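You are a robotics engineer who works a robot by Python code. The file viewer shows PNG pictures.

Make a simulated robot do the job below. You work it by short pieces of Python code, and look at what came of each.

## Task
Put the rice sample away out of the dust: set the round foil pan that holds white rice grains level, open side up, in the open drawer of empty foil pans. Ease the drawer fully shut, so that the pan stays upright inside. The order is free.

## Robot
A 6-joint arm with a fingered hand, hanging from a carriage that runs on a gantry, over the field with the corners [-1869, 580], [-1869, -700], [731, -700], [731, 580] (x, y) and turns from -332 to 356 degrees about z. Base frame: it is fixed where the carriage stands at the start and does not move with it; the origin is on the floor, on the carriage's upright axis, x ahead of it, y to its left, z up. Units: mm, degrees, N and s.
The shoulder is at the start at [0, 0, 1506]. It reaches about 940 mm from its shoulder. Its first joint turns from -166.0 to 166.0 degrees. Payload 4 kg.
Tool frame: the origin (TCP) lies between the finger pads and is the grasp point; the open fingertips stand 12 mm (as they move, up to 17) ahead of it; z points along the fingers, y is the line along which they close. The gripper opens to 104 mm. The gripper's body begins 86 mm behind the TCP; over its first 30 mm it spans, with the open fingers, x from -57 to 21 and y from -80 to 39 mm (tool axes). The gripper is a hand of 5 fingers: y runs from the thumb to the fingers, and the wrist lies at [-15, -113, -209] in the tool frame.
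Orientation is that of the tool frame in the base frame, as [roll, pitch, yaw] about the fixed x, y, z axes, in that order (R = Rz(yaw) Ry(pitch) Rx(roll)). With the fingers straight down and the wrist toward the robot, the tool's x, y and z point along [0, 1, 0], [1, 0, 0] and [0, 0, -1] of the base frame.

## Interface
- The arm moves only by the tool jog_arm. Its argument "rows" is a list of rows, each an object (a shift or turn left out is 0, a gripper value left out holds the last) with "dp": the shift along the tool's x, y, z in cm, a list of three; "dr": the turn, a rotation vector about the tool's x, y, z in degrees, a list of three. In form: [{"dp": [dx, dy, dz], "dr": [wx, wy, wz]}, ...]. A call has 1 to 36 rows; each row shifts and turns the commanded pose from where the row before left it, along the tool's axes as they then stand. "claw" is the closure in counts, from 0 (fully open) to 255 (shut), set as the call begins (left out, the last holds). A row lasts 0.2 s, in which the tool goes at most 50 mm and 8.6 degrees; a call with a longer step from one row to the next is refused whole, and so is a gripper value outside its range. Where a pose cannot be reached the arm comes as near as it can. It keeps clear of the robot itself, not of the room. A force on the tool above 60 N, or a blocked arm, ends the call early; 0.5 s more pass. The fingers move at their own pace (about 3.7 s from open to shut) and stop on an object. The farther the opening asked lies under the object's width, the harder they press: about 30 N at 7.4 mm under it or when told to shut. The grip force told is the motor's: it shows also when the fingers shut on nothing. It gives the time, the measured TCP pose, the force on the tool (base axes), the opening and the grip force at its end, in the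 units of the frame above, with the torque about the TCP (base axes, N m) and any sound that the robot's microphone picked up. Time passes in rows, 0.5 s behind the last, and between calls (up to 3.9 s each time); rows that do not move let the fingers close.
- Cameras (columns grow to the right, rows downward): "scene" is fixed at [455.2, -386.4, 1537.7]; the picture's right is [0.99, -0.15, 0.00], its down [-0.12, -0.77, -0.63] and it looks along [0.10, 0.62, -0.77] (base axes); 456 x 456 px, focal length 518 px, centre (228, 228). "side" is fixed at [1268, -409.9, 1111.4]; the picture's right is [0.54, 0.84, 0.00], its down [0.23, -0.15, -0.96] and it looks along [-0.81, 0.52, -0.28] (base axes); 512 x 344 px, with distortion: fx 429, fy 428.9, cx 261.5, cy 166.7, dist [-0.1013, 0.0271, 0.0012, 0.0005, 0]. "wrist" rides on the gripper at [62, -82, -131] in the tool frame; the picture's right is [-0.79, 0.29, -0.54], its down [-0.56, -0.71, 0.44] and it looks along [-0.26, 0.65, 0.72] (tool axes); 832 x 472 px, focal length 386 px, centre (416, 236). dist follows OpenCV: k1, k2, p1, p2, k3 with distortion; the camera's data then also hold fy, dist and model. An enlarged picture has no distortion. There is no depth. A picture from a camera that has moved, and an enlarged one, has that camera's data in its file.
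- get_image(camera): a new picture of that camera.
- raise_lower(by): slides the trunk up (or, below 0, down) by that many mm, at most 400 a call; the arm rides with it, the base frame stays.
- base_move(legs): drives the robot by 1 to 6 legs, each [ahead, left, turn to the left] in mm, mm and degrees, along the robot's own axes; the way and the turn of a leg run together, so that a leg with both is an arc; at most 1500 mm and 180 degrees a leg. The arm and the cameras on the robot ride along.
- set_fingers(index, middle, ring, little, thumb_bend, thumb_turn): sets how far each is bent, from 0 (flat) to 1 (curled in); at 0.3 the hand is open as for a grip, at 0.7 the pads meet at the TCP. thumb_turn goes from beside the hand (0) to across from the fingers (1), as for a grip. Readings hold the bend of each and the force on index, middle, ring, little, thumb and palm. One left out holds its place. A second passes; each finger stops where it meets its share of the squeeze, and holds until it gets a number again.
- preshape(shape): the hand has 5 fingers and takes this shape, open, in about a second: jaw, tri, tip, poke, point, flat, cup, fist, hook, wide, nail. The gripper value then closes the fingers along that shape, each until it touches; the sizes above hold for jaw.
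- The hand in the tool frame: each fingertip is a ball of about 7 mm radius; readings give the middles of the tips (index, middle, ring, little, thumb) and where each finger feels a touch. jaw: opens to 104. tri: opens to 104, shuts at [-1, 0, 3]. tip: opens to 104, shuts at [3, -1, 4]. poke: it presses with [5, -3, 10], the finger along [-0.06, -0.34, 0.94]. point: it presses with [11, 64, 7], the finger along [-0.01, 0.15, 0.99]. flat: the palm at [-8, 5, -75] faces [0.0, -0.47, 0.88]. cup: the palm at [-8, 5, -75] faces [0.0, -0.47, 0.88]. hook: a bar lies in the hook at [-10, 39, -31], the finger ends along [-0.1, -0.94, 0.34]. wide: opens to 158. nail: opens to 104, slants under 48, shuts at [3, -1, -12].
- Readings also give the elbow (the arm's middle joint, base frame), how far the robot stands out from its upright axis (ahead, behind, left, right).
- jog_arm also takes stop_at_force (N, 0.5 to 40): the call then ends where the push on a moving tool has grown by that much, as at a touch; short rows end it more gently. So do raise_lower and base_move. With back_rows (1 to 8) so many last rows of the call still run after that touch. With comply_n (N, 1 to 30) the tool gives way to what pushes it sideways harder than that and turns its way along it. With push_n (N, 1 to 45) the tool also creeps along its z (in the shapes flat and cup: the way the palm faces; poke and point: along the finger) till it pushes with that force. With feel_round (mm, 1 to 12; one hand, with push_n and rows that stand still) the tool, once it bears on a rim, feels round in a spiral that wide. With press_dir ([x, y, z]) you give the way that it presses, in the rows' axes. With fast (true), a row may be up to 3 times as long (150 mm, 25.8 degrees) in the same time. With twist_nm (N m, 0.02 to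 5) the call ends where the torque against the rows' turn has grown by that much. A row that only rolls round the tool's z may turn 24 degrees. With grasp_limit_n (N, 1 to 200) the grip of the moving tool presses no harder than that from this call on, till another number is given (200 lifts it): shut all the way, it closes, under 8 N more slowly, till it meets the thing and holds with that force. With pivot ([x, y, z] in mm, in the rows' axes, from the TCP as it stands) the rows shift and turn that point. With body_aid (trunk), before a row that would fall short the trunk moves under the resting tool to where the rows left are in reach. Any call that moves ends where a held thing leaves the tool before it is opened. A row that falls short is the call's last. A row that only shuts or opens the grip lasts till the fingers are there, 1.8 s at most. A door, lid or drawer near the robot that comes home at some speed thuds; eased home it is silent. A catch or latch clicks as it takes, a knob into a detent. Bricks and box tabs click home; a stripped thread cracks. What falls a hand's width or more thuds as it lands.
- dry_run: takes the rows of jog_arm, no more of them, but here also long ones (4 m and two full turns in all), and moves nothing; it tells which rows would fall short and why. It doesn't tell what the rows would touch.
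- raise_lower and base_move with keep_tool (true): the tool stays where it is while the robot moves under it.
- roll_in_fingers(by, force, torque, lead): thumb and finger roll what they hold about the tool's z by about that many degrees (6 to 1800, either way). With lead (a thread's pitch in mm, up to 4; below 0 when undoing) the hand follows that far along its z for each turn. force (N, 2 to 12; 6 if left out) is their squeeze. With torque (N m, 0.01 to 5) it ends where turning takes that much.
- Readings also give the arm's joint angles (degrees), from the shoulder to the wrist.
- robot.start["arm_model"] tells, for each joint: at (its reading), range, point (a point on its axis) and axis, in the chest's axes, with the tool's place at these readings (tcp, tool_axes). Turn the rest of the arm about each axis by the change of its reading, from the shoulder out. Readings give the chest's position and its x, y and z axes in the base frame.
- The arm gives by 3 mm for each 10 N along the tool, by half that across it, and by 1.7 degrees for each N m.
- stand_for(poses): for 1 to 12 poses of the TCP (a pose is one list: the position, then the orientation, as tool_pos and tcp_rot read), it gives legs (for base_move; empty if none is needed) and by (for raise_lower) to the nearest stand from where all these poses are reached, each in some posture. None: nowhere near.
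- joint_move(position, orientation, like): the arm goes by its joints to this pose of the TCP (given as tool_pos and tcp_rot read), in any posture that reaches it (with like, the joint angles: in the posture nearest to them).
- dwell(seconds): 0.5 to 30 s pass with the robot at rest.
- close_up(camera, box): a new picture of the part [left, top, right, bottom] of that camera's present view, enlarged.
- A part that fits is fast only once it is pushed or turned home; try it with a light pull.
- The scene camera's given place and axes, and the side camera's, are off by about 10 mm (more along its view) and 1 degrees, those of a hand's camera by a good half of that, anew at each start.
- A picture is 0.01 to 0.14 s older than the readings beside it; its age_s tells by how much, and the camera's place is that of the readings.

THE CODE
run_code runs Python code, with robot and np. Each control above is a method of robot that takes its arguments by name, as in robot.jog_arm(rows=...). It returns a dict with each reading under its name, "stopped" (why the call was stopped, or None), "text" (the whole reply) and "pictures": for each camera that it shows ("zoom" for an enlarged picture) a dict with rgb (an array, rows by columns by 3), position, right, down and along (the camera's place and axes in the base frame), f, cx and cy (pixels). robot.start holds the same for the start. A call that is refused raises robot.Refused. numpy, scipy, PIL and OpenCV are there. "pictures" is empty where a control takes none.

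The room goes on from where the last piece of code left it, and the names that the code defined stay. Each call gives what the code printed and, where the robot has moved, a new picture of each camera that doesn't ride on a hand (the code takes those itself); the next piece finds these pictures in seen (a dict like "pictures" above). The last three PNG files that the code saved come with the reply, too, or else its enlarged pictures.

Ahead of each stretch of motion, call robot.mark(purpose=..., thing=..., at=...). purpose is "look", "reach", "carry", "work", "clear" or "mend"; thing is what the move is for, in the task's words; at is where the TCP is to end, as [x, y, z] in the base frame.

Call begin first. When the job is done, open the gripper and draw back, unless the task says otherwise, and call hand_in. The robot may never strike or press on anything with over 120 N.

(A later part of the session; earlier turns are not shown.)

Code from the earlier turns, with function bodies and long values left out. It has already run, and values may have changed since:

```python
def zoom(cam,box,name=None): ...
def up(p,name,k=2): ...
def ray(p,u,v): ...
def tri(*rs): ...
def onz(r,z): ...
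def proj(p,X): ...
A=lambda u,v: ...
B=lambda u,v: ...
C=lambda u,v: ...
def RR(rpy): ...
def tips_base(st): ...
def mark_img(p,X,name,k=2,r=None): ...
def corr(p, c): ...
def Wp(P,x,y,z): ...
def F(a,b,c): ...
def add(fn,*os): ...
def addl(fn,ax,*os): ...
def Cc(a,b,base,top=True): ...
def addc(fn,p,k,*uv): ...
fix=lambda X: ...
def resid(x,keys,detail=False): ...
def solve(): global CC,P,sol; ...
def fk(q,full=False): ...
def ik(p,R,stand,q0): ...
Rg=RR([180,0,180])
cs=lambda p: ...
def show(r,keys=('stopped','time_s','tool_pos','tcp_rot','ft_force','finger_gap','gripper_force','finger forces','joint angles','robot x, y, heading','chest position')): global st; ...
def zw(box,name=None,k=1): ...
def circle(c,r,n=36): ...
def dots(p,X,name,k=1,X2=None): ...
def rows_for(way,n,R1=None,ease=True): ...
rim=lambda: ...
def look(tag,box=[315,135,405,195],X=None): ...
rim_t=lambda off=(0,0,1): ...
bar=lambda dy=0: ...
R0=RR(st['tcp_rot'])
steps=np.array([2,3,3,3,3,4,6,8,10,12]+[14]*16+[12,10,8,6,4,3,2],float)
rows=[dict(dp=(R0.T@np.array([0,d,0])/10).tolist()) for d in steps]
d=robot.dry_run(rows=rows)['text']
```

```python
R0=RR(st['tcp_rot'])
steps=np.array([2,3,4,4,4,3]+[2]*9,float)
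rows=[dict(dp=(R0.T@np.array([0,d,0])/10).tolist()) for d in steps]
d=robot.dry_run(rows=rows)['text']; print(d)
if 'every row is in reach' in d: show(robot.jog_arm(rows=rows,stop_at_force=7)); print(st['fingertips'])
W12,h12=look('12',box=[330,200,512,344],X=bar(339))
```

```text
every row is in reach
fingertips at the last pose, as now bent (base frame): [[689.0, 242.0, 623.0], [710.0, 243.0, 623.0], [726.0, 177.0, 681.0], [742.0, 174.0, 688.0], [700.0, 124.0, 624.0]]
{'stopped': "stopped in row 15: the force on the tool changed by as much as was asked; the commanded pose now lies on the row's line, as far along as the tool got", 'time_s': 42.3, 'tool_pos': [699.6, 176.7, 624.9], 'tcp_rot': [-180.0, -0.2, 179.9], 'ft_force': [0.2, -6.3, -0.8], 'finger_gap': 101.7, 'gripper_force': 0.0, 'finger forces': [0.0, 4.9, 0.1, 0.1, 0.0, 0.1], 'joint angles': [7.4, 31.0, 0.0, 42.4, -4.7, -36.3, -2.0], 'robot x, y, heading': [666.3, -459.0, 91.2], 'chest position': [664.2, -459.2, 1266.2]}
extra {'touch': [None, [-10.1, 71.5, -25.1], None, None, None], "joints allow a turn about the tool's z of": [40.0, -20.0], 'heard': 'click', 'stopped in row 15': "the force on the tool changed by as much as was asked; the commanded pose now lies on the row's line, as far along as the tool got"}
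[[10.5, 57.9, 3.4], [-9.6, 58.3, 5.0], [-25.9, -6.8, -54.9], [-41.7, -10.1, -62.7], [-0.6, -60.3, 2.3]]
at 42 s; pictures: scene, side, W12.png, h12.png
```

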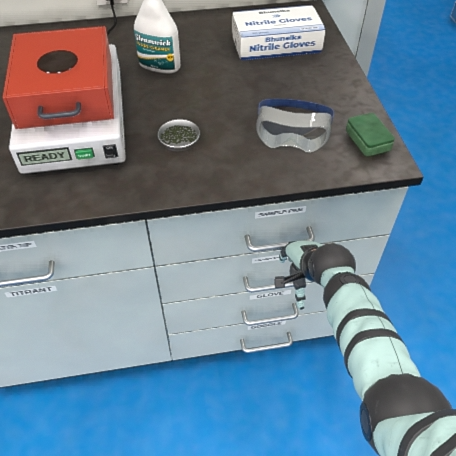

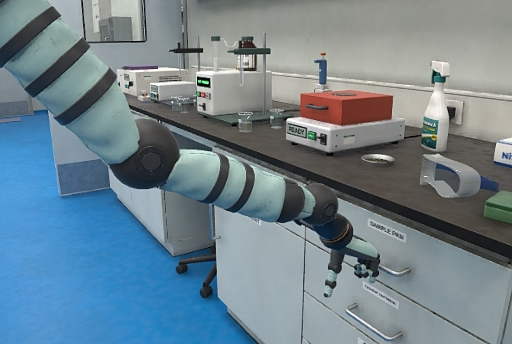

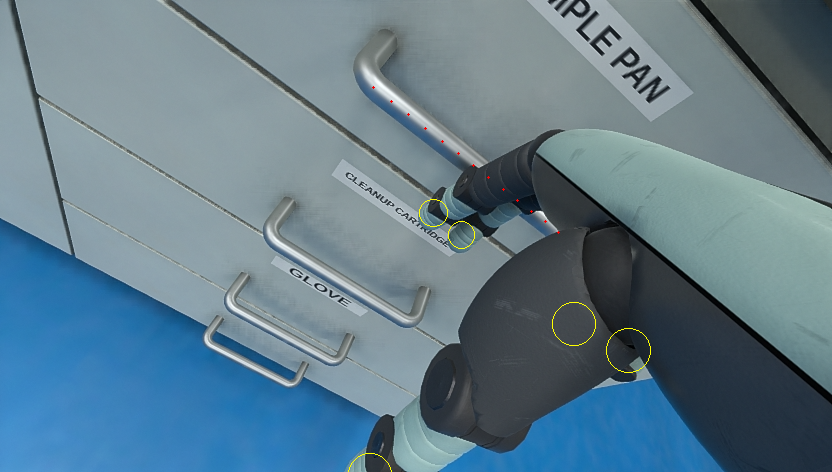

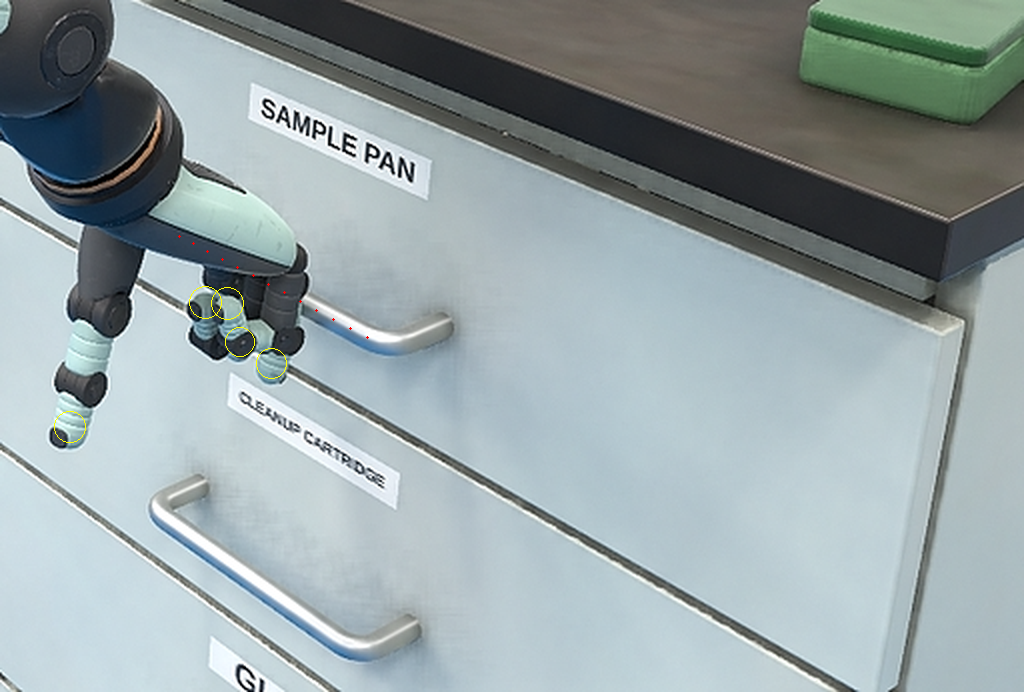

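```python
robot.mark(purpose='clear',thing='drawer of empty foil pans',at=[700,20,660])
rows,ps=rows_for([[700,140,627],[700,20,660]],8)
show(robot.jog_arm(rows=rows,claw=0))
f1=zoom('scene',[130,160,430,380]); up(f1,'f1')
f2=zoom('side',[430,230,512,344]); up(f2,'f2')
f3=zoom('scene',[0,0,456,240]); up(f3,'f3')
```

```text
{'stopped': None, 'time_s': 44.3, 'tool_pos': [700.8, 21.8, 661.3], 'tcp_rot': [179.9, -0.2, 179.9], 'ft_force': [-0.3, 0.8, 0.0], 'finger_gap': 101.7, 'gripper_force': 0.0, 'finger forces': [0.1, 0.1, 0.0, 0.0, 0.1, 0.0], 'joint angles': [11.3, 1.2, 0.0, 91.7, -11.1, -55.8, 1.2], 'robot x, y, heading': [666.3, -459.0, 91.2], 'chest position': [665.1, -458.3, 1267.1]}
extra {"joints allow a turn about the tool's z of": [70.0, -90.0]}
at 44 s; pictures: scene, side, f1.png, f2.png, f3.png
```

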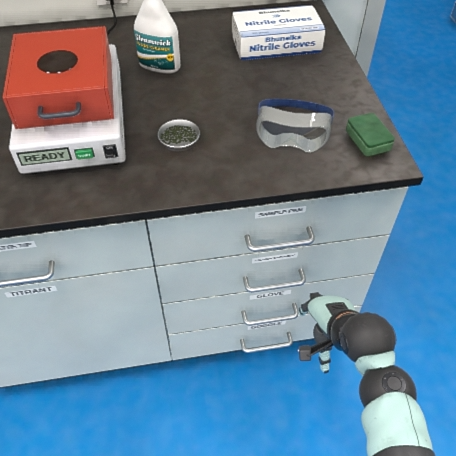

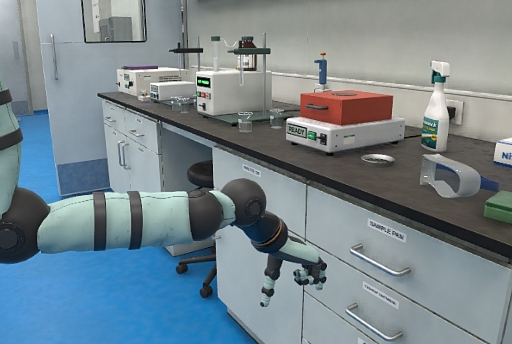

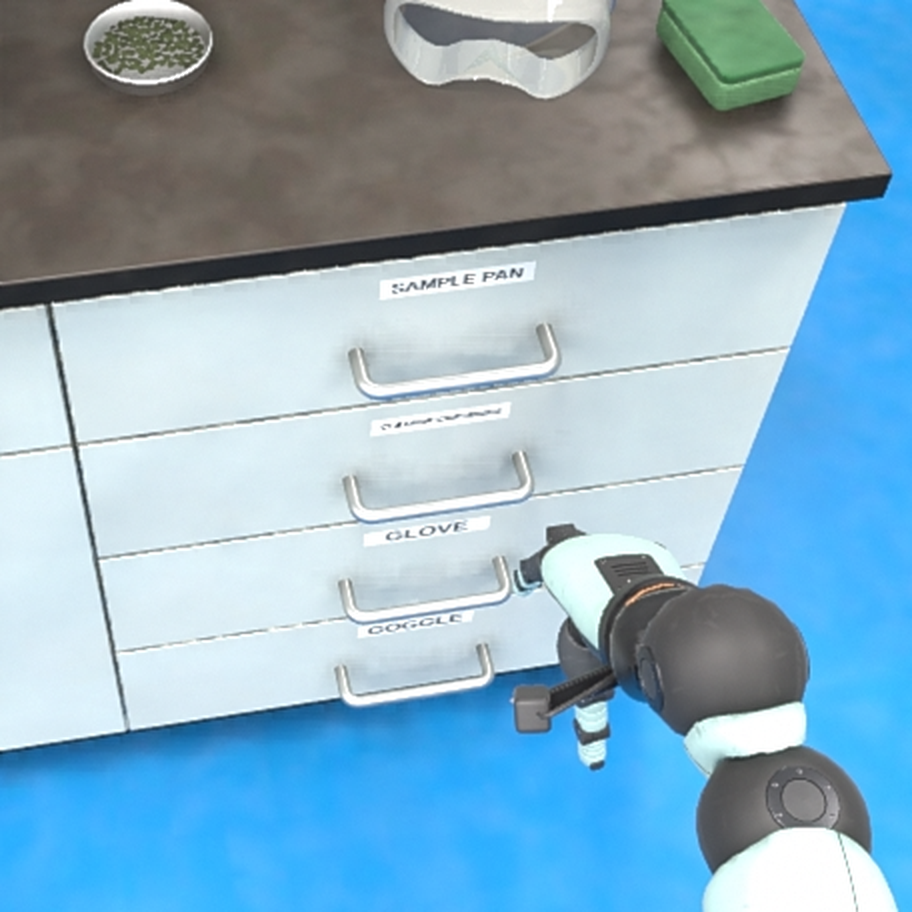

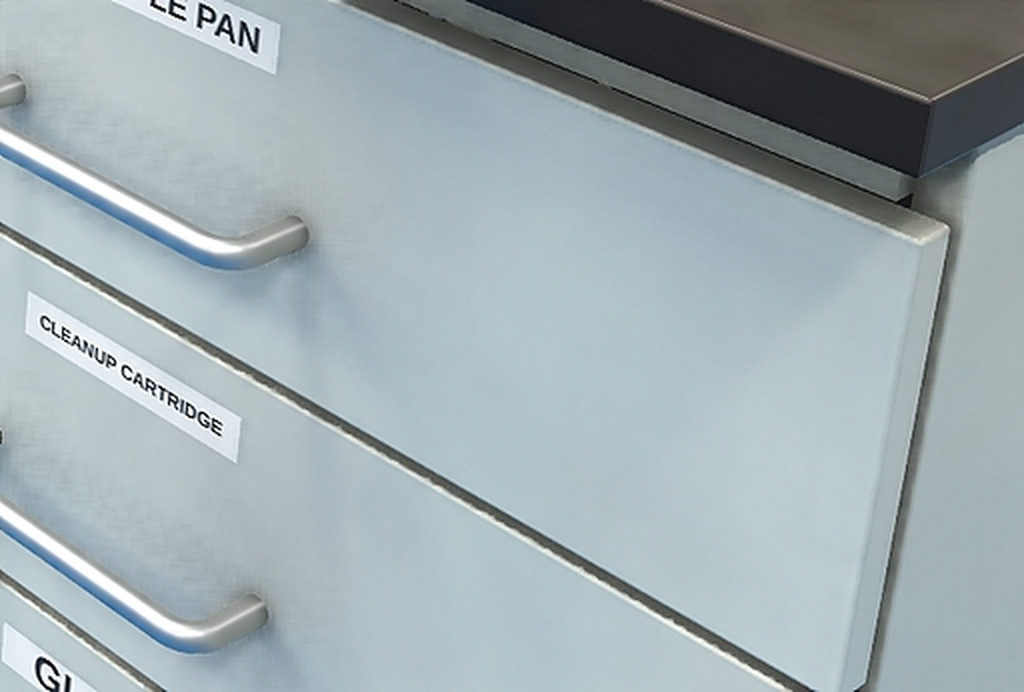

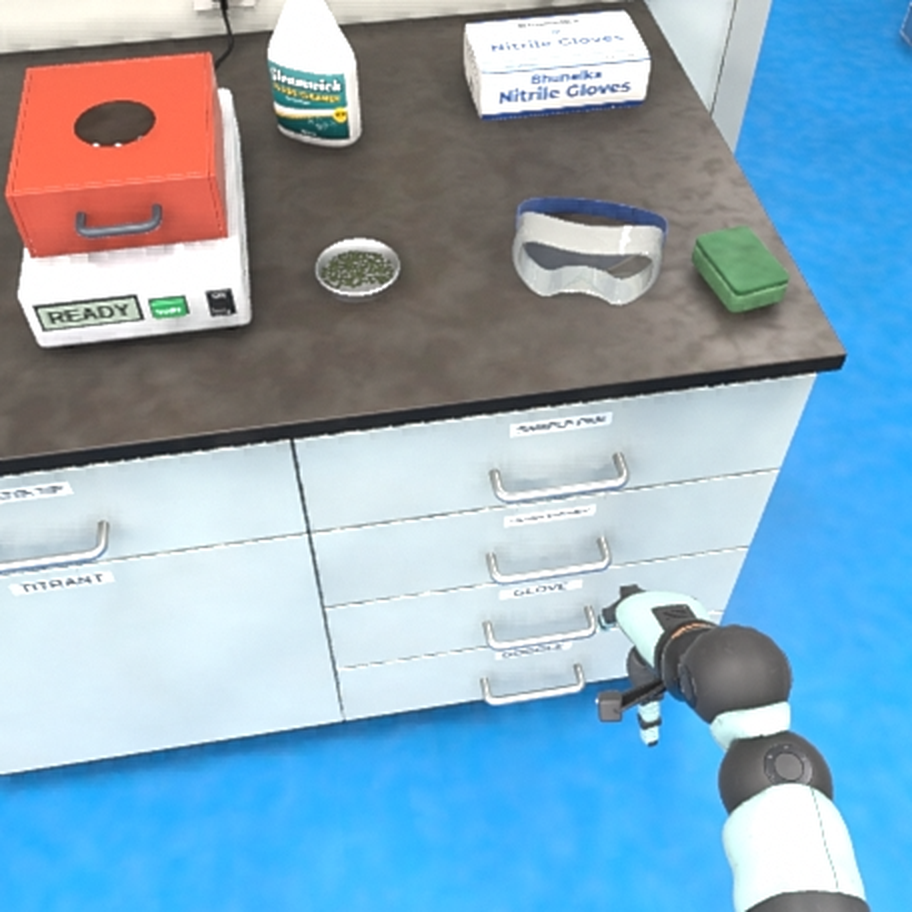

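Request:
hand_in()

```text
Handed in.
```

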